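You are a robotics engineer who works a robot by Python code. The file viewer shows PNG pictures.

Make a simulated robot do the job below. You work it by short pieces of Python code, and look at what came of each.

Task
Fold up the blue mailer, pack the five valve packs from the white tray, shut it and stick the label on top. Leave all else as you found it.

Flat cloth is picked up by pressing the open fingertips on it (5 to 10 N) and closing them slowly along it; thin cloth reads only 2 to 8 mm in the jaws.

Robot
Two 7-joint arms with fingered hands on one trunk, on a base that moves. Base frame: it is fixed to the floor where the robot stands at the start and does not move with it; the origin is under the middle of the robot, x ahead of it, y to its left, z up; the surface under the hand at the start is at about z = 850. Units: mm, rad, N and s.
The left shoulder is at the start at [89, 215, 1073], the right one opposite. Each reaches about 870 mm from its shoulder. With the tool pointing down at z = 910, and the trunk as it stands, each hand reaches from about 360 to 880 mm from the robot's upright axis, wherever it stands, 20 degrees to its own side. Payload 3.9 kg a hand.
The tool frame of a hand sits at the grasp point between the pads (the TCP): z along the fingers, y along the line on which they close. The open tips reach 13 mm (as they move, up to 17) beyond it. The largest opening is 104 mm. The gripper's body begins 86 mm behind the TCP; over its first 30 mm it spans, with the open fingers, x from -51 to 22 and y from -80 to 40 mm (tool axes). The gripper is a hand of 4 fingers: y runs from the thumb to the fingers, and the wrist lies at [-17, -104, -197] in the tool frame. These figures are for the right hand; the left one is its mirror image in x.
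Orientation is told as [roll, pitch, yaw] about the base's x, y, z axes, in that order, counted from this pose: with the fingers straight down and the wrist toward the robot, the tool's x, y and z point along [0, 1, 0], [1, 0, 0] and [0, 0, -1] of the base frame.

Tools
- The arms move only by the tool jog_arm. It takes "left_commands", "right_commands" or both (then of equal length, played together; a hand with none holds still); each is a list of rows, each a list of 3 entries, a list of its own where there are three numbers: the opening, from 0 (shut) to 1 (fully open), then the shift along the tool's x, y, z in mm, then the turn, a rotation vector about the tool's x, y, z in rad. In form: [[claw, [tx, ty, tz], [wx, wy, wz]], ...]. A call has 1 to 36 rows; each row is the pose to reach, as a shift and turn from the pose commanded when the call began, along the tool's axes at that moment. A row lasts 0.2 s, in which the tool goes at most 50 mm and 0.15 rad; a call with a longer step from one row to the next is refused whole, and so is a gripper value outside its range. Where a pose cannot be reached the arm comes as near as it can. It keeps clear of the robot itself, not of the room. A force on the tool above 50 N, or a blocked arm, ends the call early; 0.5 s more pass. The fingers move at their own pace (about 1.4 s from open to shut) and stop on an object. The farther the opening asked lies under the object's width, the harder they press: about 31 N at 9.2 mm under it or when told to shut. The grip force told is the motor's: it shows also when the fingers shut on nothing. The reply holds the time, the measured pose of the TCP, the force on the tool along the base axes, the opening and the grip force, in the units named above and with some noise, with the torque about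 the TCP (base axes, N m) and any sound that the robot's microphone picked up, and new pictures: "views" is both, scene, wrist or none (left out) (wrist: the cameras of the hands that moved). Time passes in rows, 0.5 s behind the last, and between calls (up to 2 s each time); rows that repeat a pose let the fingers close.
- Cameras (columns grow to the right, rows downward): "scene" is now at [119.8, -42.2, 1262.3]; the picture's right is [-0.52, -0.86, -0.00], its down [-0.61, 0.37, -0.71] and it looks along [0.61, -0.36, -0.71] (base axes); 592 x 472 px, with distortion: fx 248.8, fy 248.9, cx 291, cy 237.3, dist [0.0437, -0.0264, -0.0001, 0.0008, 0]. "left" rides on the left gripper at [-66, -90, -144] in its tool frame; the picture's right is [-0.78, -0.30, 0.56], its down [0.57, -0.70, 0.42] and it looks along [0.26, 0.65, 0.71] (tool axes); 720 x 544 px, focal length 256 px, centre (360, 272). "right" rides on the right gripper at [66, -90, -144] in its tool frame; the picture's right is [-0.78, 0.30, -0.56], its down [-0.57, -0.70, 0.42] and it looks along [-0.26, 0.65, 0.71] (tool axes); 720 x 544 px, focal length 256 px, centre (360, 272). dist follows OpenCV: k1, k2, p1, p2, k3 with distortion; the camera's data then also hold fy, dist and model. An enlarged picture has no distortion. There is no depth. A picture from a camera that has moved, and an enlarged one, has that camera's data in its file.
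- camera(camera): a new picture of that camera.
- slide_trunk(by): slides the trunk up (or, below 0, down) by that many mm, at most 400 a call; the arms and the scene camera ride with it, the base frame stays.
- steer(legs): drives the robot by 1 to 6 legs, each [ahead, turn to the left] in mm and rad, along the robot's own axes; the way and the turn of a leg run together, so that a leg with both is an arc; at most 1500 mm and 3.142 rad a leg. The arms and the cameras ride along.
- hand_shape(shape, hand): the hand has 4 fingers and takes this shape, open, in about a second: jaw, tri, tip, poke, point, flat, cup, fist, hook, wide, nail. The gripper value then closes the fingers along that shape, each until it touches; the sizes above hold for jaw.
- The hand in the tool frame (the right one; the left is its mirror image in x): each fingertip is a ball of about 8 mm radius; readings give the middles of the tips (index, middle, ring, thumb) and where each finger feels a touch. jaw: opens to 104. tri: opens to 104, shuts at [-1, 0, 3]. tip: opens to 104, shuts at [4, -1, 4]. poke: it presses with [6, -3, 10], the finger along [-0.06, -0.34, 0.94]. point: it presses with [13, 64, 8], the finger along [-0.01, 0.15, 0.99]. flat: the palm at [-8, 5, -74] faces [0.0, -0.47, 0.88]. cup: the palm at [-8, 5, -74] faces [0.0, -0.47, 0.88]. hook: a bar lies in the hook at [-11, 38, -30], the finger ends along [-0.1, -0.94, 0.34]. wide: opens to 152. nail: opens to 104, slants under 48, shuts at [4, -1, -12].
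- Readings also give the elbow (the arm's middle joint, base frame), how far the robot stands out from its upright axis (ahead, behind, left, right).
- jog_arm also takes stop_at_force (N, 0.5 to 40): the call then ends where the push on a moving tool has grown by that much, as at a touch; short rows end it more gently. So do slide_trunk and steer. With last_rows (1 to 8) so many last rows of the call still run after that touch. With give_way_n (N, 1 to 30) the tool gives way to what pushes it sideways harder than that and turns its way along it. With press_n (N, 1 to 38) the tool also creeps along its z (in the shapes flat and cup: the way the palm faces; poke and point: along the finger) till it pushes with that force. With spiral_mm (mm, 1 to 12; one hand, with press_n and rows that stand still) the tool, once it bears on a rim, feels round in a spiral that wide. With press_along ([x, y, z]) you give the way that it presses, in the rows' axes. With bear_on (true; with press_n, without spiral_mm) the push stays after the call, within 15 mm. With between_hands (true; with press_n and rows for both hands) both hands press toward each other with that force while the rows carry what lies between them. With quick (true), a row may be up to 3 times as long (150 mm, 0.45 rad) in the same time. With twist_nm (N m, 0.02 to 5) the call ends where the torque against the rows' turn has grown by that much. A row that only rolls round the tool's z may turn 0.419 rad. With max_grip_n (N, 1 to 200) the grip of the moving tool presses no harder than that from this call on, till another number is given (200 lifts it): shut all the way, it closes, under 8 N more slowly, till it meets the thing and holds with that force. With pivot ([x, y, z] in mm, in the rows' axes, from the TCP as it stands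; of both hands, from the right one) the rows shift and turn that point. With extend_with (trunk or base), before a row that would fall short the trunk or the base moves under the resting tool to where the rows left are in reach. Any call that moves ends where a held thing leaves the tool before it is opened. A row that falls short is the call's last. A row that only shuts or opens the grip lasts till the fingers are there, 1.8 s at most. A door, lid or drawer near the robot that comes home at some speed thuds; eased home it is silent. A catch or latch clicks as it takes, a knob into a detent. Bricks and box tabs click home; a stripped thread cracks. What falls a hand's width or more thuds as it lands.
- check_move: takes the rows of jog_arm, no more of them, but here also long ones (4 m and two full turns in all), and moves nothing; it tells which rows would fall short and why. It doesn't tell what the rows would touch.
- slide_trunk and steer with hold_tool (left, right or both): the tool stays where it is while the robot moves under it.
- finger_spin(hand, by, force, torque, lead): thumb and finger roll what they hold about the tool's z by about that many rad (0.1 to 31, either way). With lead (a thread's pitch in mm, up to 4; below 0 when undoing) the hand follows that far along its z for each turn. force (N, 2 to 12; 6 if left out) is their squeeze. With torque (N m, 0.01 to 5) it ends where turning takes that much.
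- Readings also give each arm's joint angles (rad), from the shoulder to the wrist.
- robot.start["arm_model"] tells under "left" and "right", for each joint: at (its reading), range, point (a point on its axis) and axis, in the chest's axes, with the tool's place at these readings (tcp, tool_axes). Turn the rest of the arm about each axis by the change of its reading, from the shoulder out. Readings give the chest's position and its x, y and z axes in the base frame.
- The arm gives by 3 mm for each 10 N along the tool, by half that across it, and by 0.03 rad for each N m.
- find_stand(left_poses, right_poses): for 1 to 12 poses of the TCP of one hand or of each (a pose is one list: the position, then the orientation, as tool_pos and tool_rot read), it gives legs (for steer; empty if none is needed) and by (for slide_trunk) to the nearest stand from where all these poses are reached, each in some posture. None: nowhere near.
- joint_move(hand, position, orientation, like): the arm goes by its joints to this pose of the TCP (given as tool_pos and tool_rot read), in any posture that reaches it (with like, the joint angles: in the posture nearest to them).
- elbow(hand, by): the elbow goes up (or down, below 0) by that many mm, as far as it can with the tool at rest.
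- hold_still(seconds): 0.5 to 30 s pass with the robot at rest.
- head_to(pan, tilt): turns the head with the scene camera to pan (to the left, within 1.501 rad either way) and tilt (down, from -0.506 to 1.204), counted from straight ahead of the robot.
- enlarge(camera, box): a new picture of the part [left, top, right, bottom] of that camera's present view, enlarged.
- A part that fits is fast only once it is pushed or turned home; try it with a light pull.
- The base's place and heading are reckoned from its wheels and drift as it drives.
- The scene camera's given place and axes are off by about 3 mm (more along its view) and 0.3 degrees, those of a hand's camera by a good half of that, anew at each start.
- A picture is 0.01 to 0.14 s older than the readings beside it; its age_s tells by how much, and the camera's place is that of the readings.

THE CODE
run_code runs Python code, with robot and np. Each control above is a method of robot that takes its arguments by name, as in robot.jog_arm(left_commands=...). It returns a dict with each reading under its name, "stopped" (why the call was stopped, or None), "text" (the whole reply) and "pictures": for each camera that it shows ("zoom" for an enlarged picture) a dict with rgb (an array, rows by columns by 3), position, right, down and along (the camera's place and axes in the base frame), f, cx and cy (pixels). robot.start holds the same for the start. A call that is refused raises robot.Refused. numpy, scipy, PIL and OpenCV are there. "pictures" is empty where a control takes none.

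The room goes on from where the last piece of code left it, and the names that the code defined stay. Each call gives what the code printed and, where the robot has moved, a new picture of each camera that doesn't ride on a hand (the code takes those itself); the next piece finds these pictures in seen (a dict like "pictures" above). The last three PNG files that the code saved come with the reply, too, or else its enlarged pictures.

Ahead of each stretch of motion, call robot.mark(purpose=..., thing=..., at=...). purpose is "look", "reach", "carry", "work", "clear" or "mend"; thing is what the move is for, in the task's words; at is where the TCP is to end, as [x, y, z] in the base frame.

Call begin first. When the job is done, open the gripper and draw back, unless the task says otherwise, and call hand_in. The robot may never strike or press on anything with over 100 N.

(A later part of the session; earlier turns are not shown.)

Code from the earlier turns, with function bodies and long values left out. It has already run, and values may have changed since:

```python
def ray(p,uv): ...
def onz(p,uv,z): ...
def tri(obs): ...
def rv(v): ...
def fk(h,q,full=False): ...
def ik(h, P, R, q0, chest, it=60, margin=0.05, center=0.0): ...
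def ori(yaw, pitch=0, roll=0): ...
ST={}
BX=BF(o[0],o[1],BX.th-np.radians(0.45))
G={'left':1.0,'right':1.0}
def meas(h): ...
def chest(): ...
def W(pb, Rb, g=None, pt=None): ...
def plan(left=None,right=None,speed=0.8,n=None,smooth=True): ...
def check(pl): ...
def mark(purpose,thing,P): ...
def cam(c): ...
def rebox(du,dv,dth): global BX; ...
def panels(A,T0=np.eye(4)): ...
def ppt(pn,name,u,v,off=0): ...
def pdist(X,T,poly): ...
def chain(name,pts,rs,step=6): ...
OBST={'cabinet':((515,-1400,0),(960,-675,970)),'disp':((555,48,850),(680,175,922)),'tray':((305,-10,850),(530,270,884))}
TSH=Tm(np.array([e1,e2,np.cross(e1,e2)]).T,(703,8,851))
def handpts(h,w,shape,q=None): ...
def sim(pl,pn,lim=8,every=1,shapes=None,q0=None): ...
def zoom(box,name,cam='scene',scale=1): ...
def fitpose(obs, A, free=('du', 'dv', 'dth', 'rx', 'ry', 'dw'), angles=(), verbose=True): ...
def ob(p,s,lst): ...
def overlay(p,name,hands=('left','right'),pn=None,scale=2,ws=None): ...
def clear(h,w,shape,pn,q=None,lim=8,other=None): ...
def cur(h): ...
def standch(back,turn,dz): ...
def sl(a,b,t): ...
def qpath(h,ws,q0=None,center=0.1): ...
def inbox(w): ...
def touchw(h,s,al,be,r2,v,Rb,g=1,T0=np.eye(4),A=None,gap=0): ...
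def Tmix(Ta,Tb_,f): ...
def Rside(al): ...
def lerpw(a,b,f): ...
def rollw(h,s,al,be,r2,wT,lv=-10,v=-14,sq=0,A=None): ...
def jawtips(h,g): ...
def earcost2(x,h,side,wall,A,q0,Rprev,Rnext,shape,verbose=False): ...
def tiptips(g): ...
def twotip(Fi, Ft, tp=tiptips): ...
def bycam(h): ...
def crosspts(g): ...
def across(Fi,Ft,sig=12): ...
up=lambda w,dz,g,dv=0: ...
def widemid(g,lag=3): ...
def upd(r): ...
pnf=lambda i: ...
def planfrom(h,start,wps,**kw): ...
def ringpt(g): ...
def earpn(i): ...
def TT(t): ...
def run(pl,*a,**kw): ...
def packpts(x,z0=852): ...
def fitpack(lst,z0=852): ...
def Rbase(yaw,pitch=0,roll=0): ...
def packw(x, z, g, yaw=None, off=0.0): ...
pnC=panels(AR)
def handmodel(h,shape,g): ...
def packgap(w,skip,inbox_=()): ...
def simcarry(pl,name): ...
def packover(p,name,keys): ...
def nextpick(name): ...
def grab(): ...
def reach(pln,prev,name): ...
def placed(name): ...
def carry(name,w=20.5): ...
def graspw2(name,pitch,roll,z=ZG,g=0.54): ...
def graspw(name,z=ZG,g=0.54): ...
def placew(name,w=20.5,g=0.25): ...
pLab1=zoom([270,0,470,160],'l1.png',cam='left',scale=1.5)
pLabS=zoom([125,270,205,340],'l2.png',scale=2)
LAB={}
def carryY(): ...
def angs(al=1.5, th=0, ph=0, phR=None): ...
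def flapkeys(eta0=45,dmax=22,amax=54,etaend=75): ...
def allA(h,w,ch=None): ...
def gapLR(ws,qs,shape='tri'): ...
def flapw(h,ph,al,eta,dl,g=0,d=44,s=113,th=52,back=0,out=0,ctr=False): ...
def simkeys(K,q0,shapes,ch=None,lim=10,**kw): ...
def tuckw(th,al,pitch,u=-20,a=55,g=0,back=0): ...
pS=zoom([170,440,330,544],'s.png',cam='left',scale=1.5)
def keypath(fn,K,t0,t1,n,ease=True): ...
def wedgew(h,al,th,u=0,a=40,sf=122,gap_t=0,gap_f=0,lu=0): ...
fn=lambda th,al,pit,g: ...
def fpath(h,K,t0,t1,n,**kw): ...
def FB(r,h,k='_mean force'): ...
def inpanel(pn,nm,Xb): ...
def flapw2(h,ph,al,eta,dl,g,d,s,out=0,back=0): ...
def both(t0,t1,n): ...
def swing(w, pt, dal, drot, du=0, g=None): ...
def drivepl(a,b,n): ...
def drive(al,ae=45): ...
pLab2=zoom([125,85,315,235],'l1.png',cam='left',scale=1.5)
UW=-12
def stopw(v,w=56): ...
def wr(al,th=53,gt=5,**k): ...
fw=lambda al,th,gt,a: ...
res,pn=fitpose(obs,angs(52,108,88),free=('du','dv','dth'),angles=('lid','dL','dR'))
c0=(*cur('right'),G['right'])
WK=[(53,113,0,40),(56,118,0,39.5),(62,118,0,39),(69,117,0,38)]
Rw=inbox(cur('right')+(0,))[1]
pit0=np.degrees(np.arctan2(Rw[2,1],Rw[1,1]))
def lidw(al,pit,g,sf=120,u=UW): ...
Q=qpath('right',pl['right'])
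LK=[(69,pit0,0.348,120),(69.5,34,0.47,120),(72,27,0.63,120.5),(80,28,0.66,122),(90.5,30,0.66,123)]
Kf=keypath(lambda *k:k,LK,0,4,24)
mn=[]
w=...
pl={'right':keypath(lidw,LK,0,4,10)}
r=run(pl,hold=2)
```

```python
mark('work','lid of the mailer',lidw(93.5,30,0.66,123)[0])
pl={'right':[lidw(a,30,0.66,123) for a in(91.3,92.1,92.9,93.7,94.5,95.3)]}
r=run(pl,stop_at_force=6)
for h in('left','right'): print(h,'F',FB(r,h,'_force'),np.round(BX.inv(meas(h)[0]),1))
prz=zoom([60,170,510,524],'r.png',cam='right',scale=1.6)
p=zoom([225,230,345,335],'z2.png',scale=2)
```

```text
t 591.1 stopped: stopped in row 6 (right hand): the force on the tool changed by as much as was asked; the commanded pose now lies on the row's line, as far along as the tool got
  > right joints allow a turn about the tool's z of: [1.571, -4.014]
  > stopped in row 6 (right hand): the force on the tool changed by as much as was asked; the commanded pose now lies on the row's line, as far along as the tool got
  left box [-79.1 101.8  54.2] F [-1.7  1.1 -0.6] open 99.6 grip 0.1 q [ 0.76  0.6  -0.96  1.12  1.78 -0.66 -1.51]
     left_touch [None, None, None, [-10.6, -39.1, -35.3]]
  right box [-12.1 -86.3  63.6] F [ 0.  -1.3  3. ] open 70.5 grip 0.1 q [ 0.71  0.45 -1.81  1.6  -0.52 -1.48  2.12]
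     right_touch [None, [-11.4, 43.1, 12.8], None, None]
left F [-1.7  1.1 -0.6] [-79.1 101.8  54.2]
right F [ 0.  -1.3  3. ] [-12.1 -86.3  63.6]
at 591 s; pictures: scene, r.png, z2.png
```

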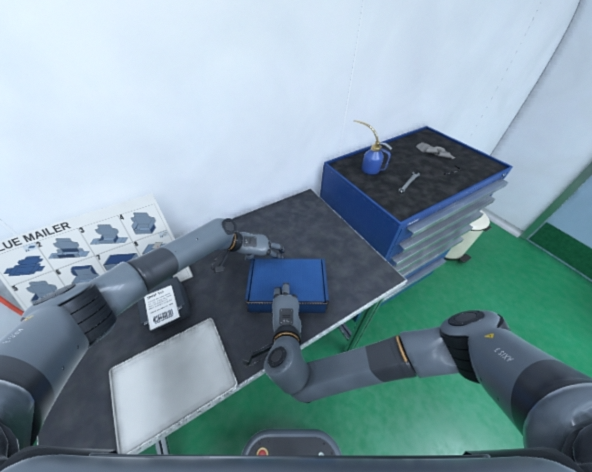

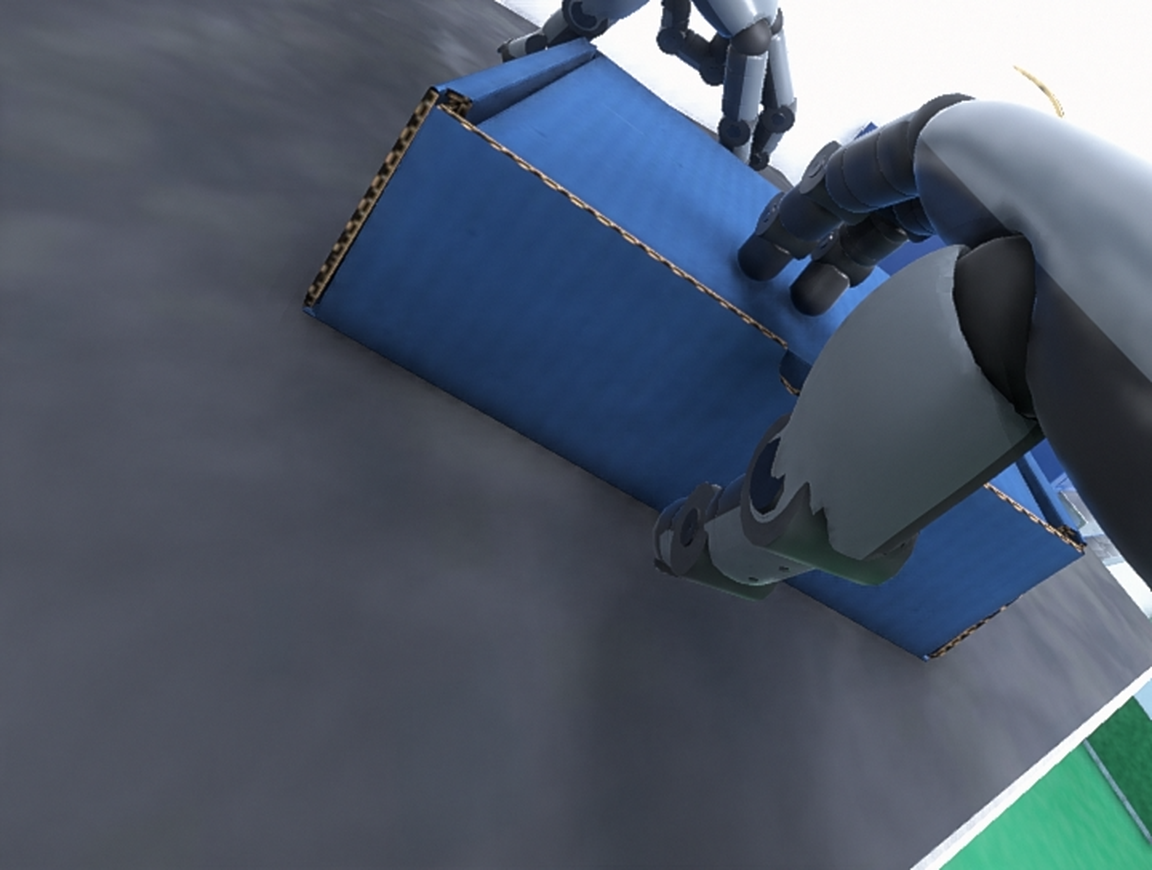

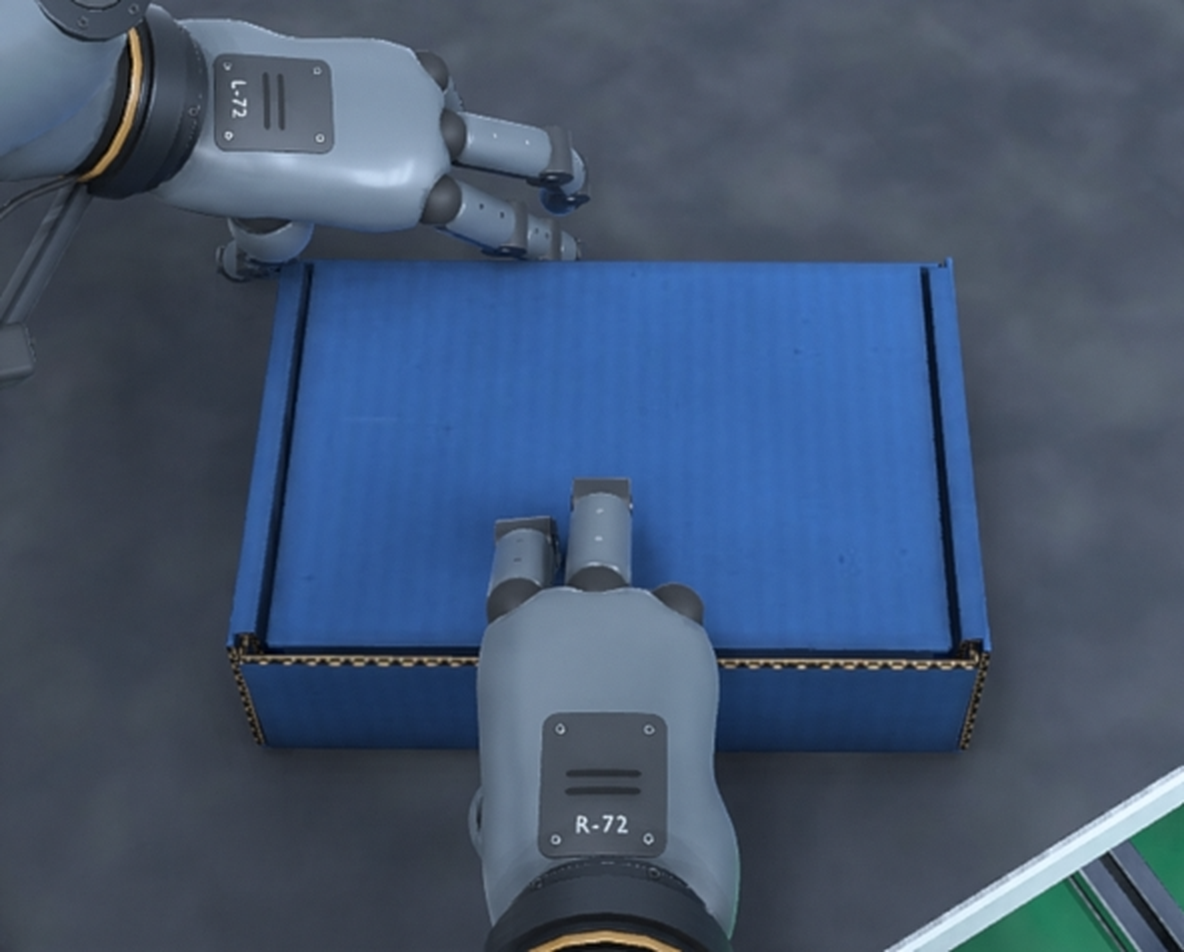

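```python
G['right']=0.66
c=(*cur('right'),0.66)
mark('clear','lid of the mailer',c[0]+np.array([0,0,24]))
r=run({'right':[(c[0]+BX.M@np.array([0,-0.15*z,z]),c[1],0.66) for z in(2,5,9,14,20,24)]},hold=1)
prz=zoom([60,190,510,544],'r.png',cam='right',scale=1.6)
p=zoom([225,230,345,335],'z2.png',scale=2)
```

```text
t 593.3 stopped: None
  > right joints allow a turn about the tool's z of: [1.571, -3.84]
  left box [-79.4 102.5  53.8] F [-0.4  1.1  0.4] open 99.6 grip 0.1 q [ 0.76  0.6  -0.96  1.12  1.78 -0.66 -1.51]
     left_touch [None, None, None, [-11.3, -38.3, -36.0]]
  right box [-12.1 -90.7  87.1] F [0.4 0.5 0.6] open 70.2 grip 0.1 q [ 0.72  0.48 -1.78  1.7  -0.52 -1.51  2.07]
at 593 s; pictures: scene, r.png, z2.png
```

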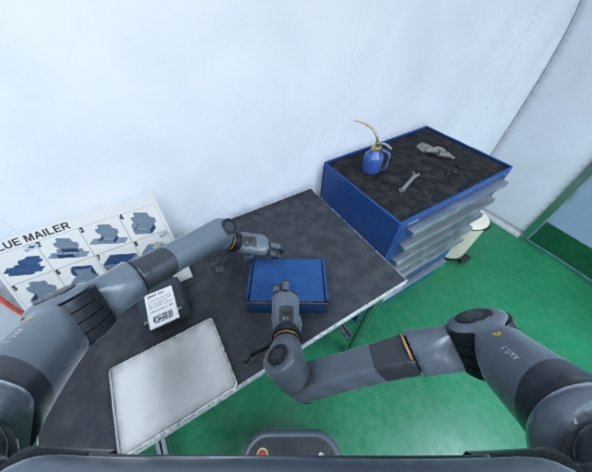

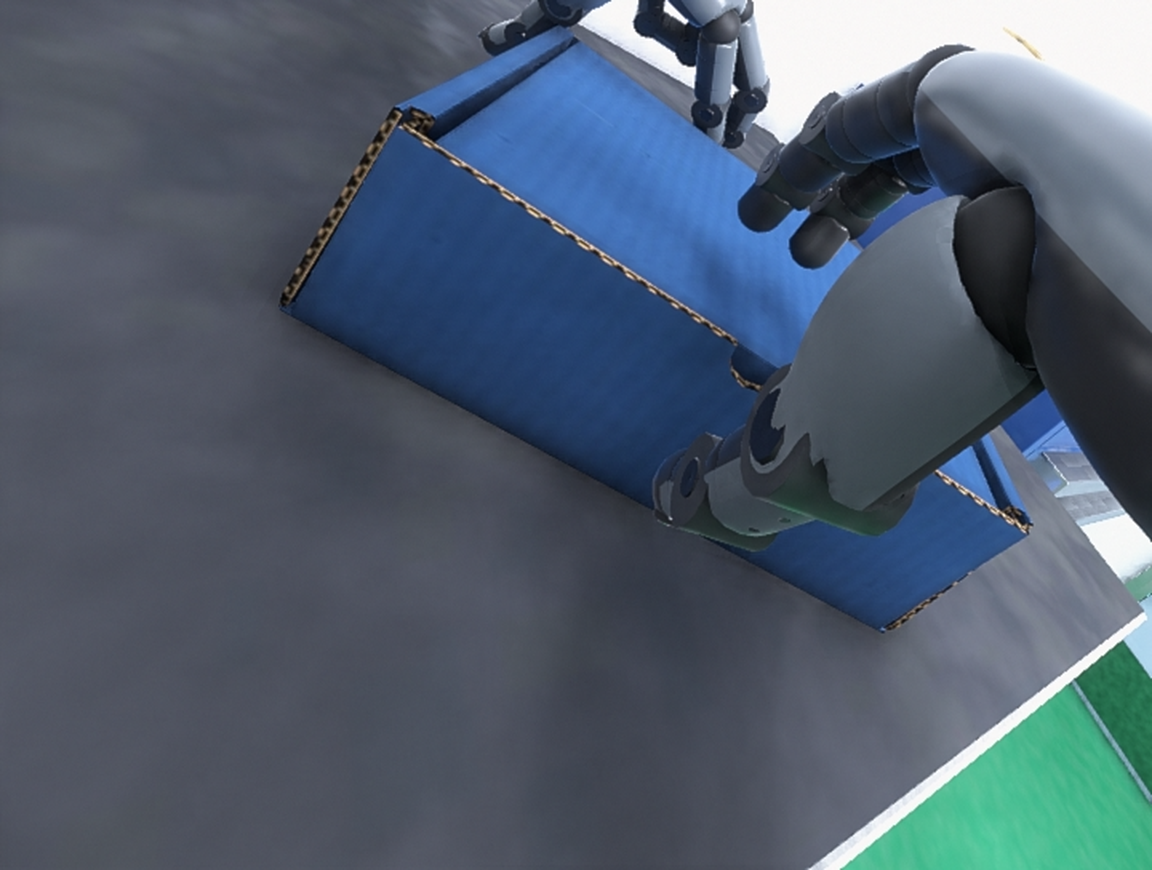

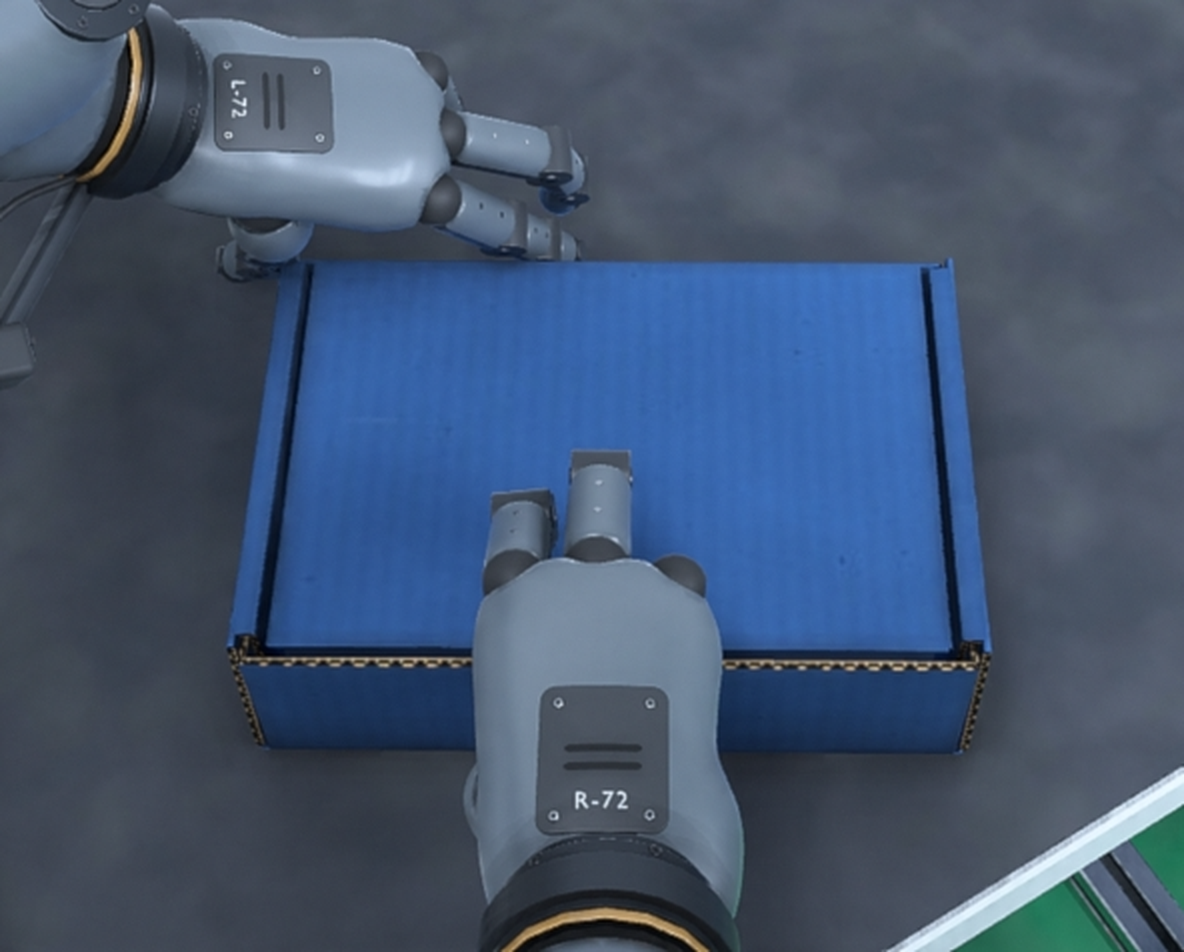

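```python
obs=ob(p,2,[((268,649),'lid',(-110.5,304),-1.2),((953,653),'lid',(110.5,304),-1.2),((237,660),'front',(-118.5,-153),0),((981,666),'front',(118.5,-153),0),((258,746),'base',(-121.5,-78),-1.5),((968,752),'base',(121.5,-78),-1.5),((281,260),'oL',(-197.5,78.5),-1.2),((952,258),'oR',(197.5,78.5),-1.2),((229,649),'oL',(-197.5,-78.5),-1.2),((991,655),'oR',(197.5,-78.5),-1.2)])
obs+=ob(prz,1.6,[((401,124),'front',(-118.5,-153),0),((738,346),'front',(-10.5,-153),0),((1027,530),'front',(118.5,-153),0),((282,308),'base',(-121.5,-78),-1.5),((884,632),'base',(121.5,-78),-1.5),((396,108),'oL',(-197.5,-78.5),-1.2)])
res,pn=fitpose(obs,angs(91,88,88),free=('du','dv','dth'),angles=('lid','front'))
print(ppt(pn,'front',0,-153).round(1),ppt(pn,'lid',0,304).round(1))
m=meas('right');print(BX.inv(m[0]+np.array(ST['right_fingertips'])@m[1].T).round(1))
```

```text
{'du': 0.93, 'dv': -1.21, 'dth': -0.01, 'lid': 91.71, 'front': 85.01} res [ 1.6 -0.2 -0.1 -0.3  1.8  1.2  0.2  0.5  2.9  1.9 -1.1  1.2  1.9 -1.3
  0.4  0.4  0.8 -0.2  0.7 -0.8 -1.  -0.8 -0.9 -1.5 -1.1 -0.4 -1.6  0.
 -2.9 -0.7 -0.9 -0.9]
[  0.9 -84.8  77.2] [  0.9 -76.4  70.2]
[[ -22.7  -51.9  104.6]
 [  -0.9  -52.3  104.6]
 [  18.7 -123.2  129.7]
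 [ -12.6 -125.9   63. ]]
at 593 s; pictures: none, as the robot has not moved
```

```python
Rb=inbox(cur('right')+(0,))[1];TH=np.array(ST['right_fingertips'][3])
def thw(u,v,w): return W((u,v,w),Rb,0.66,pt=TH)
pl=plan(right=[thw(-26,-104,61),thw(-27,-95,60),thw(-27,-86,60)],n=7)
sim(pl,pn,lim=10)
mark('work','front wall of the mailer',pl['right'][-1][0])
r=run(pl,hold=2)
for h in('left','right'): print(h,'F',FB(r,h),np.round(BX.inv(meas(h)[0])-BX.inv(cur(h)[0]),1))
p=zoom([225,230,345,335],'z2.png',scale=2)
```

```text
3 r front/thumb0:8  
4 r front/thumb0:0 tuck/thumb0:7  
5 r front/thumb0:-5 tuck/thumb0:2 lid/thumb0:6 front/thumb1:7  
6 r front/thumb0:-8 tuck/thumb0:-0 lid/thumb0:3 front/thumb1:4  [ 0.22  0.29 -1.19  1.51 -0.92 -1.12  1.66]
t 595.6 stopped: None
  > right joints allow a turn about the tool's z of: [1.571, -4.014]
  left box [-79.6 102.2  53.9] F [-1.4  1.5  0. ] open 99.6 grip 0.1 q [ 0.76  0.6  -0.96  1.12  1.78 -0.66 -1.51]
     left_mean force [0.84, 0.02, 0.35]
     left_touch [None, None, None, [-10.9, -38.8, -34.6]]
  right box [-26.6 -52.1  84.2] F [-0.2 -2.6  0.2] open 69.4 grip 0.1 q [ 0.76  0.43 -1.75  1.58 -0.46 -1.43  2.07]
     right_mean force [-1.6, 1.21, 0.32]
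     right_touch [None, None, None, [-0.2, -38.3, 7.0]]
left F [-0.4  0.7  0.4] [-0.1 -1.1  1. ]
right F [-0.3 -2.   0.3] [-0.1 -1.4  0.1]
at 596 s; pictures: scene, z2.png
```

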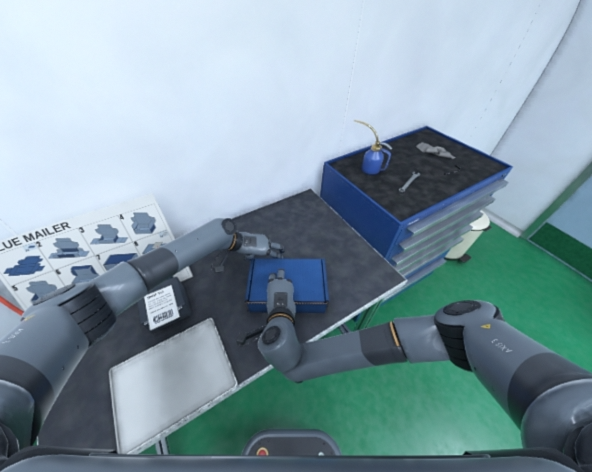

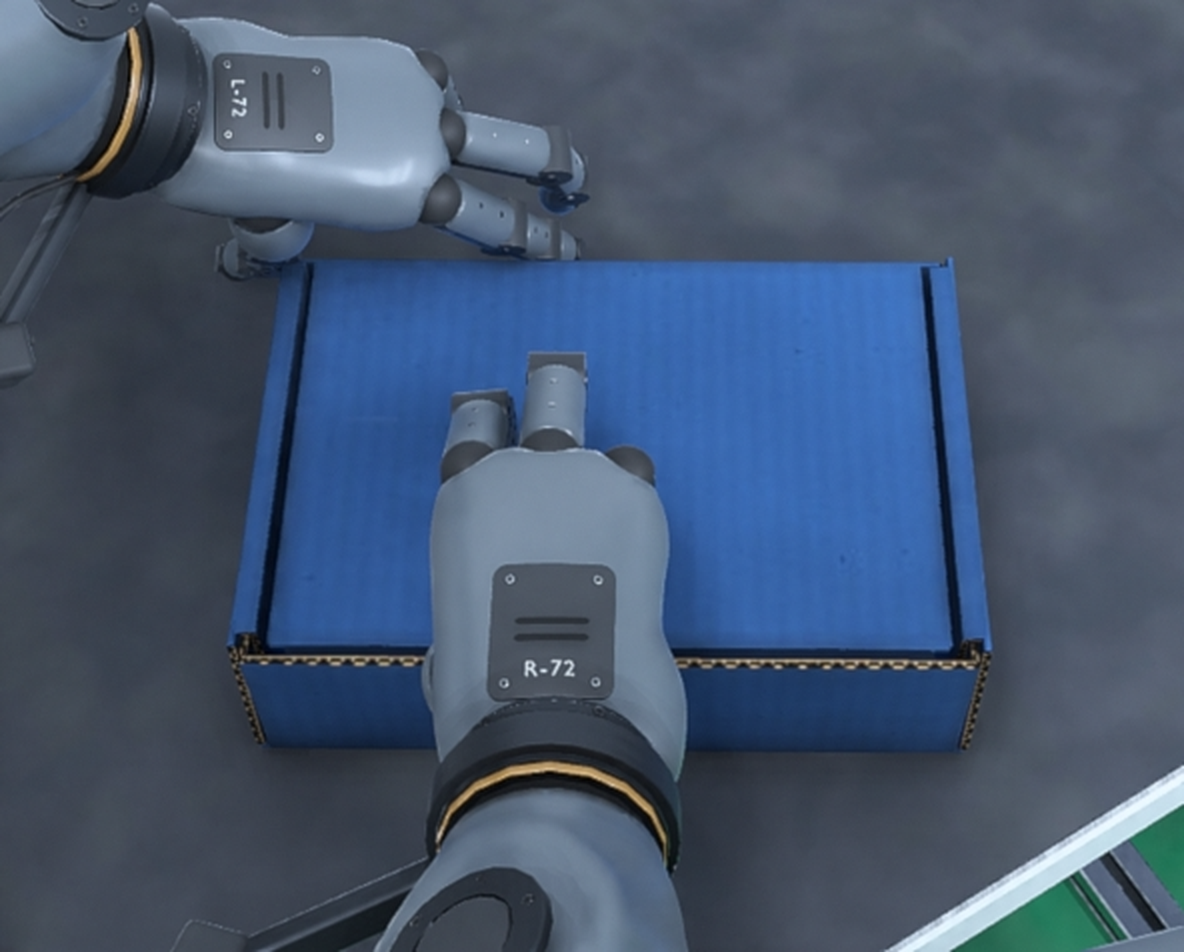

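```python
cL=(*cur('left'),1.0)
pl={'right':[thw(-27,-86+k,60) for k in(1.5,3,4.5,6,7.5)],'left':[(cL[0]+BX.M@np.array([0,-k,0]),cL[1],1.0) for k in(1,2,2,2,2)]}
mark('work','front wall of the mailer',pl['right'][-1][0])
r=run(pl,stop_at_force=7)
for h in('left','right'): print(h,'F',FB(r,h,'_force'),np.round(BX.inv(meas(h)[0]),1))
p=zoom([225,230,345,335],'z2.png',scale=2)
```

```text
t 597.1 stopped: None
  > left joints allow a turn about the tool's z of: [0.873, -0.349]
  > right joints allow a turn about the tool's z of: [1.571, -4.014]
  right box [-27.1 -45.5  82.5] F [ 1.1 -5.8  0.8] open 70.6 grip 0.0 q [ 0.77  0.43 -1.74  1.57 -0.45 -1.41  2.06]
     right_touch [None, None, None, [-1.2, -38.7, 5.8]]
  left box [-80.9 102.1  54. ] F [-0.8  3.4  0.6] open 101.3 grip 0.1 q [ 0.76  0.6  -0.96  1.13  1.78 -0.66 -1.5 ]
     left_touch [[-18.9, 47.9, -21.7], None, None, [-9.4, -37.3, -34.2]]
left F [-0.8  3.4  0.6] [-80.9 102.1  54. ]
right F [ 1.1 -5.8  0.8] [-27.1 -45.5  82.5]
at 597 s; pictures: scene, z2.png
```

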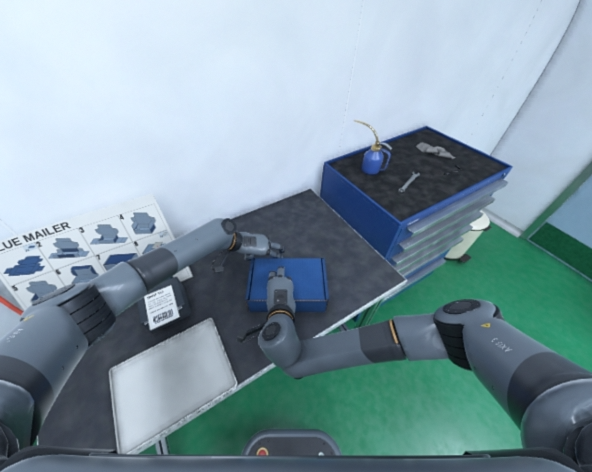

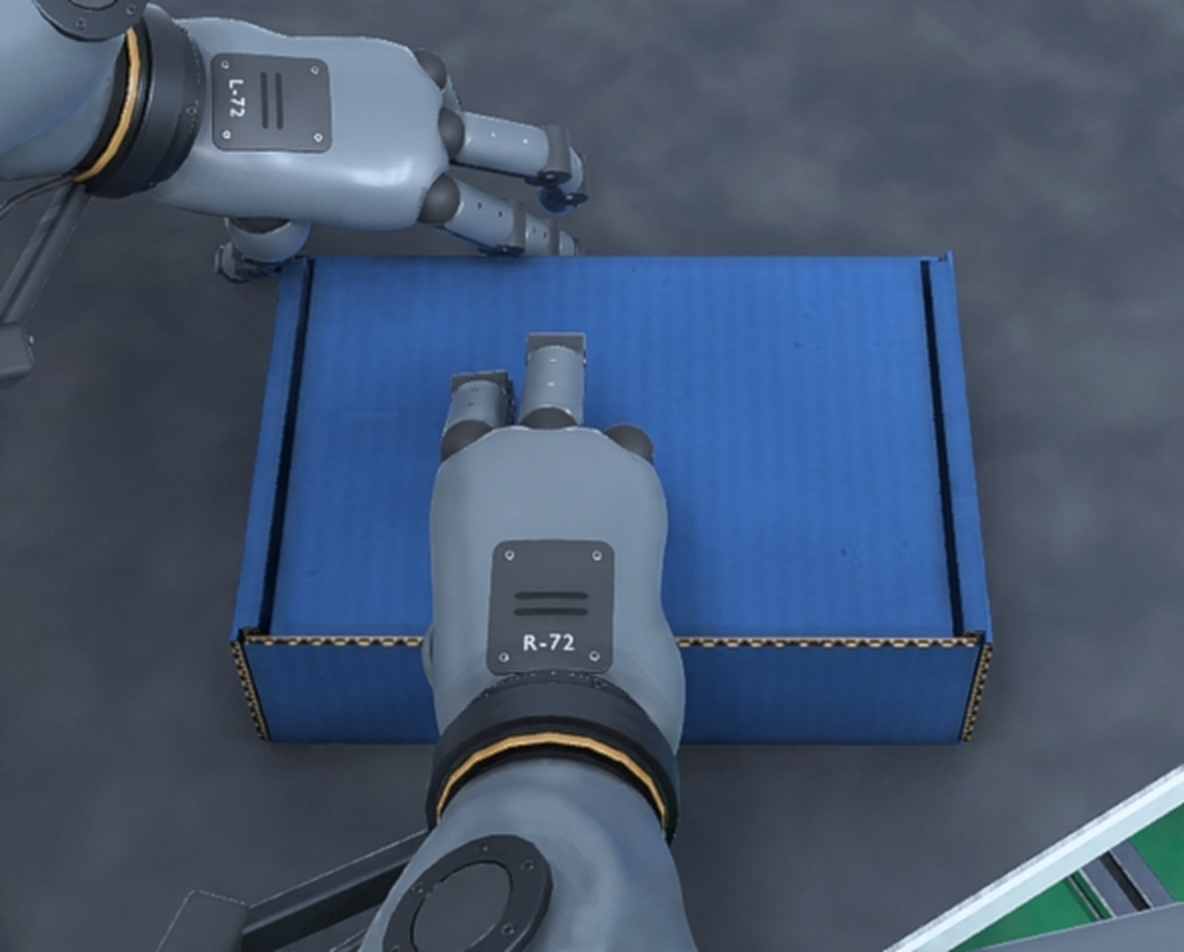

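```python
for k,a,b,c in [('FL',(422,643),(389,813),(80,140)),('FR',(823,85),(783,636),(380,448)),('BR',(460,130),(668,205),(867,407)),('BL',(210,513),(306,352),(645,183)),('barR front top',(781,11),(815,512),(556,485)),('barL',(318,681),(311,735),(190,111))]:
    o1=tri([(pLab1,np.array(a)/1.5),(pLab2,np.array(c)/1.5)]);o2=tri([(pLabS,np.array(b)/2),(pLab2,np.array(c)/1.5)]);o3=tri([(pLab1,np.array(a)/1.5),(pLabS,np.array(b)/2),(pLab2,np.array(c)/1.5)])
    print(k,o1[0].round(1),np.round(o1[1],1),o2[0].round(1),np.round(o2[1],1),o3[0].round(1));LAB[k]=o3[0]
print('disp top corners',[onz(pLab2,np.array(uv)/1.5,924).round(0) for uv in[(636,518),(996,467),(676,143),(218,92)]],'bottom',[onz(pLab2,np.array(uv)/1.5,850).round(0) for uv in[(560,775),(192,412)]])
def onsheet(p_,uv):
    d=ray(p_,uv);o=p_['position'];n=TSH[:3,2];t=((TSH[:3,3]+1.5*n-o)@n)/(d@n);X=o+t*d
    return (TSH[:3,:3].T@(X-TSH[:3,3]))[:2]
Lc=np.array([onsheet(pS,np.array(uv)/1.5) for uv in[(572,611),(757,674),(682,804),(493,745)]]);Bc=np.array([onsheet(pS,np.array(uv)/1.5) for uv in[(604,486),(853,577)]])
print(Lc.round(1),Bc.round(1))
print([onsheet(pLabS,np.array(uv)/2).round(1) for uv in[(116,103),(345,53)]])
print([onsheet(pLab2,np.array(uv)/1.5).round(1) for uv in[(833,141),(925,276),(1006,353)]])
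print(OBST)
```

```text
FL [541.4 143.6 925.3] [0.2 0.2] [544.8 150.2 921.2] [0.3 0.3] [541.7 145.8 925.2]
FR [541.8  67.6 925.8] [0.2 0.2] [545.3  72.8 921.1] [0.6 0.6] [541.6  69.3 925.9]
BR [655.5  68.7 926.4] [0. 0.] [660.8  73.3 922.4] [0.7 0.7] [656.   70.2 926.5]
BL [655.6 144.9 926.2] [0.1 0.1] [660.4 150.6 922.6] [0.6 0.6] [656.6 146.8 926. ]
barR front top [566.1  56.1 925.6] [0.1 0.1] [570.3  61.  920.6] [0.5 0.5] [566.   57.7 925.7]
barL [565.6 156.  924.6] [0.3 0.3] [569.  161.8 921.3] [0.2 0.2] [566.3 157.9 924.5]
disp top corners [array([577.,  47., 924.]), array([682.,  48., 924.]), array([682., 166., 924.]), array([576., 164., 924.])] bottom [array([581.,  50., 850.]), array([576., 167., 850.])]
[[ 86.8  78.1]
 [ 85.1  29.3]
 [118.   29. ]
 [119.9  77.8]] [[58.8 87.4]
 [56.9 20.4]]
[array([170. ,  89.6]), array([124.1,  80. ])]
[array([165.9,  87.5]), array([119.9,  78.1]), array([87.5, 78.4])]
{'cabinet': ((495, -1400, 0), (960, -693, 970)), 'disp': ((555, 48, 850), (680, 175, 922)), 'tray': ((305, -10, 850), (530, 270, 884)), 'handles': ((462, -1400, 0), (500, -722, 945)), 'label': ((536, 68, 918), (660, 153, 926))}
at 597 s; pictures: none, as the robot has not moved
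```

```python
OBST['disp']=((577,46,850),(683,168,925));OBST['bar']=((566,56,920),(578,158,925.5));OBST['label']=((541,67,924.5),(656,146,926.5));OBST['tray']=((318,-5,850),(525,277,874))
pnD=panels(dict(angs(92.7,88,88),front=89));rebox(1.3,1.2,0.1)
def labw(x,z,pit=58,g=0.24,y=105.7): 
    R=Rbase(0.4,pit);return (np.array([x,y,z])-R@np.array([0,0,3.5]),R,g)
for pit in(52,58,64):
    w=labw(553,928,pit)
    for q in allA('left',w)[:4]: print(pit,q.round(1),clear('left',w,'tri',pnD,q,20))
```

```text
BX [ 508.71621431 -253.40769582  850.        ] -28.619999999999994
52 [-0.7  0.2 -0.2  2.   1.3  0.6 -1.1] label/thumb0:-7 label/index0:-1 label/middle0:-1 bar/index0:0 bar/middle0:0 disp/index0:4 disp/middle0:4
52 [-0.6  0.4 -0.3  1.6 -1.9 -0.8  2.4] label/thumb0:-7 label/index0:-1 label/middle0:-1 bar/index0:0 bar/middle0:0 tray/fore:2 disp/index0:4
52 [-0.6 -0.4  0.3  1.9  2.7 -0.4 -2.8] label/thumb0:-7 label/index0:-1 label/middle0:-1 bar/index0:0 bar/middle0:0 disp/index0:4 disp/middle0:4
52 [-0.7 -0.3 -0.   1.9  0.5  0.4 -0.7] label/thumb0:-7 label/index0:-1 label/middle0:-1 bar/index0:0 bar/middle0:0 disp/index0:4 disp/middle0:4
58 [-0.6  0.3 -0.3  1.9  1.2  0.8 -1. ] label/thumb0:-6 label/index0:0 label/middle0:0 bar/index0:2 bar/middle0:2 disp/index0:6 disp/middle0:6
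58 [-0.5  0.4 -0.3  1.5 -2.  -1.   2.5] tray/fore:-16 label/thumb0:-6 label/index0:0 label/middle0:0 bar/index0:2 bar/middle0:2 disp/index0:6
58 [-0.6 -0.4  0.4  1.8  2.8 -0.5 -2.9] label/thumb0:-6 label/index0:0 label/middle0:0 bar/index0:2 bar/middle0:2 disp/index0:6 disp/middle0:6
58 [-0.6 -0.2 -0.   1.8  0.4  0.5 -0.5] label/thumb0:-6 label/index0:0 label/middle0:0 bar/index0:2 bar/middle0:2 disp/index0:6 disp/middle0:6
64 [-0.5  0.5 -0.4  1.4 -2.1 -1.1  2.6] tray/fore:-36 tray/wrist:-10 label/thumb0:-5 table/fore:-2 tray/cam:1 label/index0:1 label/middle0:1
64 [-0.6 -0.2 -0.   1.7  0.4  0.7 -0.5] tray/fore:-10 tray/wrist:-10 label/thumb0:-5 tray/cam:1 label/index0:1 label/middle0:1 bar/index0:3
64 [-0.5  0.5 -0.5  1.8  1.3  1.1 -1. ] tray/fore:-10 tray/wrist:-10 label/thumb0:-5 tray/cam:1 label/index0:1 label/middle0:1 bar/index0:3
64 [-0.   0.9 -1.2  1.4 -1.3 -1.6  2.5] tray/fore:-39 tray/wrist:-10 label/thumb0:-5 table/fore:-5 tray/cam:1 label/index0:1 label/middle0:1
at 597 s; pictures: none, as the robot has not moved
```

```python
def minclr(h,w,q,ch,names=('tray',),shape='tri'):
    nm,p_,r_=handmodel(h,shape,w[2]);X=w[0]+p_@w[1].T
    _,_,pts,axs=fk(h,q,True);pts=ch[0]+pts@ch[1].T;a=ch[1]@axs[4];foot=pts[4]+a*((pts[5]-pts[4])@a)
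    c_=chain('fore',[pts[5],foot,pts[4],pts[3],pts[2]],[48,42,42,55,55]);X=np.vstack([X,[p for _,p,_ in c_]]);r_=np.r_[r_,[r for _,_,r in c_]]
    o=[]
    for lo,hi in [OBST[n] for n in names]+[((312,-625,700),(950,900,850))]:
        d=np.linalg.norm(np.maximum(np.maximum(np.array(lo)-X,X-np.array(hi)),0),axis=1)-r_;o.append(round(float(d.min())))
    return o
for dz in(0,-120):
  ch=standch(0,0,dz)
  for pit in(46,52):
    for roll in(-25,0,25):
        R=Rbase(0.4,pit)@rv([0,np.radians(roll),0]);w=(np.array([553,105.7,928])-R@np.array([0,0,3.5]),R,0.24)
        print(dz,pit,roll,[(q.round(1).tolist(),minclr('left',w,q,ch)) for q in allA('left',w,ch) if q[5]<-0.15 and q[6]>0][:2])
  for pit in(-55,-65):
        R=Rbase(180.4,pit);w=(np.array([553,105.7,928])-R@np.array([0,0,3.5]),R,0.24)
        print(dz,'palm-up',pit,[q.round(1).tolist() for q in allA('left',w,ch)])
```

```text
0 46 -25 []
0 46 0 [([-0.6, 0.3, -0.2, 1.7, -1.9, -0.7, 2.3], [30, 54]), ([-0.4, 0.9, -0.7, 1.7, -1.3, -1.2, 2.3], [30, 54])]
0 46 25 [([-0.4, 0.2, -0.4, 1.6, -1.6, -1.1, 1.8], [14, 38]), ([0.1, 0.8, -1.2, 1.6, -0.9, -1.8, 2.0], [21, 45])]
0 52 -25 []
0 52 0 [([-0.6, 0.4, -0.3, 1.6, -1.9, -0.8, 2.4], [12, 36]), ([-0.0, 1.0, -1.2, 1.6, -1.1, -1.5, 2.5], [14, 38])]
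0 52 25 [([-0.4, 0.2, -0.3, 1.5, -1.8, -1.2, 1.9], [-5, 19]), ([0.0, 0.8, -1.1, 1.5, -1.0, -1.8, 2.0], [-1, 23])]
0 palm-up -55 [[-0.1, 1.1, -0.7, 2.2, 0.4, -1.2, -1.7], [-0.3, 0.5, -0.3, 2.1, 0.1, -1.4, -2.2], [0.6, 1.5, -1.6, 2.2, 0.4, -0.9, -1.2], [1.1, 1.4, -1.9, 2.0, -2.3, 0.8, 1.7], [1.1, 1.4, -2.1, 2.2, 0.4, -0.8, -1.0]]
0 palm-up -65 [[-0.2, 1.1, -0.7, 2.1, 0.0, -1.2, -1.6], [-0.4, 0.5, -0.4, 2.1, -0.1, -1.2, -2.2], [0.5, 1.4, -1.6, 2.2, 0.1, -1.0, -1.0], [0.6, 1.4, -1.4, 2.1, -2.7, 1.0, 1.8], [1.0, 1.4, -2.1, 2.2, 0.1, -1.0, -0.8], [1.1, 1.3, -1.9, 2.1, -2.7, 0.9, 2.0]]
-120 46 -25 [([-0.8, 1.0, -0.2, 2.0, -1.7, -0.6, 2.8], [23, 47]), ([-0.1, 1.6, -1.1, 2.1, -1.2, -1.3, 2.9], [27, 51])]
-120 46 0 [([-0.8, 0.1, -0.1, 2.1, -1.7, -0.4, 1.8], [17, 41]), ([-0.6, 0.8, -0.4, 2.1, -1.2, -1.0, 2.0], [19, 43])]
-120 46 25 [([-0.6, -0.2, -0.2, 2.0, -1.8, -0.7, 1.5], [7, 31]), ([-0.5, 0.3, -0.4, 2.0, -1.4, -1.2, 1.4], [7, 31])]
-120 52 -25 [([-0.7, 1.0, -0.3, 1.9, -1.7, -0.8, 2.9], [6, 30]), ([-0.1, 1.5, -1.2, 2.0, -1.3, -1.3, 2.9], [7, 31])]
-120 52 0 [([-0.7, 0.3, -0.1, 2.0, -1.8, -0.6, 2.1], [0, 24]), ([-0.6, 0.8, -0.4, 2.0, -1.4, -1.1, 2.1], [-1, 23])]
-120 52 25 [([-0.5, 0.3, -0.4, 1.9, -1.6, -1.2, 1.6], [-14, 10]), ([-0.1, 0.9, -1.0, 2.0, -1.0, -1.8, 1.7], [-10, 14])]
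-120 palm-up -55 [[-0.2, 1.3, -0.4, 2.5, 0.6, -1.4, -1.7], [-0.3, 0.6, -0.2, 2.4, 0.3, -1.7, -2.2], [-0.9, 2.5, 0.4, 2.1, -1.8, 0.6, 1.6], [1.8, 1.6, -2.3, 2.2, -2.0, 0.8, 1.6]]
-120 palm-up -65 [[-0.3, 1.2, -0.4, 2.5, 0.3, -1.4, -1.7], [-0.4, 0.5, -0.3, 2.4, 0.0, -1.6, -2.2], [-1.1, 2.5, 0.5, 2.2, -2.2, 0.8, 2.0], [1.3, 1.7, -1.8, 2.3, -2.4, 1.0, 1.8]]
at 597 s; pictures: none, as the robot has not moved
```

```python
def labw(x,z,pit=-66,g=0.24,y=105.7):
    R=Rbase(180.4,pit);return (np.array([x,y,z])-R@np.array([0,0,3.5]),R,g)
for g in(0.24,0):
    w=labw(553,927,g=g);nm,X,r_=handpts('left',w,'tri')
    print(g,[(a,*np.round(b[[0,2]]).tolist(),round(float(c))) for a,b,c in zip(nm,X,r_) if a in('index0','thumb0','index1')])
cL=(*cur('left'),1.0);cb=inbox(cL);pre=labw(505,931);pb=inbox(pre)
wpsL=[W(cb[0]+np.array([-4,14,8]),cb[1],1.0),W(cb[0]+np.array([-30,22,70]),cb[1],0.9),W((-185,40,185),sl(cb[1],pb[1],0.3),0.6),W((-270,-130,170),sl(cb[1],pb[1],0.75),0.3),(pre[0]+np.array([-14,-6,22]),pre[1],0.26),pre]
cR=(*cur('right'),0.66);rb=inbox(cR)
wait=W((190,-10,175),ori(70,5),0.5)
wpsR=[W(rb[0]+np.array([0,-16,4]),rb[1],0.66),W(rb[0]+np.array([18,-26,52]),rb[1],0.66),W((90,-50,170),sl(rb[1],ori(70,5),0.5),0.6),wait]
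pl=plan(left=wpsL,right=wpsR);print(len(pl['left']))
sim(plan(left=wpsL,right=wpsR,n=50),pnD,lim=12);check(pl)
Q=np.array([q for q,e in qpath('left',pl['left'])]);print(np.abs(np.diff(Q,axis=0)).max().round(2));print(Q[::3].round(1))
for pit in(-55,-62,-70):
    w=W((21,-46,97),ori(180,pit),0,pt=(0,0,3.5));q,ep,er=ik('left',w[0],w[1],Q[-1],chest(),center=0.1);print(pit,q.round(1),round(ep),clear('left',w,'tri',pnD,q,15))
```

```text
0.24 [('index0', 545.0, 908.0, 8), ('index0', 538.0, 909.0, 9), ('index0', 532.0, 910.0, 9), ('index0', 525.0, 911.0, 10), ('index1', 525.0, 911.0, 10), ('index1', 519.0, 911.0, 10), ('index1', 513.0, 912.0, 11), ('index1', 506.0, 912.0, 11), ('index1', 500.0, 913.0, 12), ('thumb0', 560.0, 946.0, 9), ('thumb0', 555.0, 951.0, 9), ('thumb0', 551.0, 956.0, 10), ('thumb0', 547.0, 961.0, 11), ('thumb0', 542.0, 965.0, 12)]
0 [('index0', 550.0, 920.0, 8), ('index0', 543.0, 920.0, 9), ('index0', 536.0, 920.0, 9), ('index0', 530.0, 920.0, 10), ('index1', 530.0, 920.0, 10), ('index1', 523.0, 920.0, 10), ('index1', 516.0, 919.0, 11), ('index1', 509.0, 919.0, 11), ('index1', 503.0, 919.0, 12), ('thumb0', 555.0, 935.0, 9), ('thumb0', 551.0, 941.0, 9), ('thumb0', 547.0, 946.0, 10), ('thumb0', 543.0, 952.0, 11), ('thumb0', 539.0, 957.0, 12)]
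19
0 l back/index1:1 lid/index1:2 back/index0:3 lid/index0:5 oL/thumb1:8 lid/index2:9 oL/thumb2:10  
0 r front/thumb0:-5 tuck/thumb0:-2 lid/thumb0:2 front/thumb1:8  
1 l back/index1:10 lid/index1:11 back/index0:11  
1 r front/thumb0:2 tuck/thumb0:5 lid/thumb0:7  
2 r front/thumb0:10  
49 l   [-0.1   1.23 -1.01  2.23 -0.07 -1.17 -1.29]
49 r   [ 0.72  1.22 -1.    1.88  1.72 -0.71 -0.67]
rows [19, 19]
every row is in reach
left fingertips at the last pose, as now bent (base frame): [[480.0, 117.0, 878.0], [481.0, 94.0, 877.0], [455.0, 75.0, 961.0], [526.0, 106.0, 991.0]]
right fingertips at the last pose, as now bent (base frame): [[434.0, -380.0, 1024.0], [448.0, -396.0, 1024.0], [420.0, -446.0, 1078.0], [376.0, -446.0, 1018.0]]
0.25
[[ 0.8  0.5 -0.9  1.1  1.7 -0.7 -1.5]
 [ 0.7  0.7 -0.7  1.4  1.6 -0.9 -1.3]
 [ 0.6  1.  -0.8  1.8  1.4 -1.  -1.2]
 [ 0.5  1.3 -0.9  2.2  1.1 -1.  -1.2]
 [ 0.3  1.5 -1.   2.4  0.7 -1.1 -1.1]
 [-0.1  1.3 -0.9  2.4  0.1 -1.3 -1.3]
 [-0.1  1.2 -1.   2.2 -0.1 -1.2 -1.3]]
-55 [ 0.6  0.4 -1.3  1.8  0.4 -1.5 -1.7] 0 front/index1:8 front/middle1:8 front/index0:8 front/middle0:8 lid/middle0:9 lid/index0:9 lid/index1:12
-62 [ 0.6  0.4 -1.3  1.8  0.2 -1.4 -1.7] 0 front/index1:4 front/middle1:4 front/middle0:6 front/index0:6 lid/index0:9 lid/middle0:9 lid/index1:9
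-70 [ 0.5  0.4 -1.3  1.7 -0.  -1.4 -1.7] 0 front/index1:-1 front/middle1:-1 front/middle0:3 front/index0:3 lid/index1:5 lid/middle1:5 front/index2:6
at 597 s; pictures: scene
```

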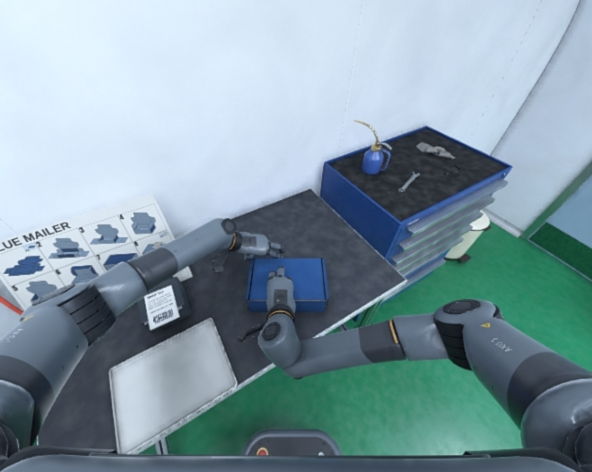

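```python
fine=plan(left=wpsL,n=40)['left'];Qf=qpath('left',fine)
tx=[(i,minclr('left',(w[0],w[1],min(1,w[2]+0.12)),q[0],chest(),('disp','label','tray'))) for i,(w,q) in enumerate(zip(fine,Qf))];print(tx[12::2])
assert min(min(t[1]) for t in tx)>14
pl=plan(left=wpsL,right=wpsR,speed=0.7)
mark('reach','label',pre[0])
r=run(pl)
pc=cam('left');overlay(pc,'o.png',hands=(),pn=None,scale=1.6)
pLab3=zoom([300,190,560,390],'l1.png',cam='left',scale=1.5)
p=zoom([225,230,345,335],'z2.png',scale=2)
```

```text
[(12, [172, 190, 227, 158]), (14, [165, 180, 206, 159]), (16, [154, 167, 183, 156]), (18, [142, 154, 160, 153]), (20, [125, 140, 140, 149]), (22, [105, 115, 126, 146]), (24, [92, 93, 119, 143]), (26, [87, 77, 115, 139]), (28, [89, 69, 111, 135]), (30, [91, 65, 103, 127]), (32, [91, 62, 92, 116]), (34, [92, 58, 75, 99]), (36, [87, 54, 48, 72]), (38, [66, 36, 28, 52])]
t 602.0 stopped: None
  > left joints allow a turn about the tool's z of: [1.92, -4.014]
  > right joints allow a turn about the tool's z of: [2.793, -6.283]
  left box [-310.9 -178.2   83.2] F [-0.1  0.8  0.3] open 37.6 grip 0.0 q [ 0.34  1.38 -1.51  2.25 -0.05 -1.14 -1.01]
  right box [191.   -8.9 174.6] F [-0.6 -0.7 -0.3] open 52.8 grip 0.1 q [ 1.29  1.27 -1.93  1.63 -0.33  0.45  1.51]
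at 602 s; pictures: scene, o.png, l1.png, z2.png
```

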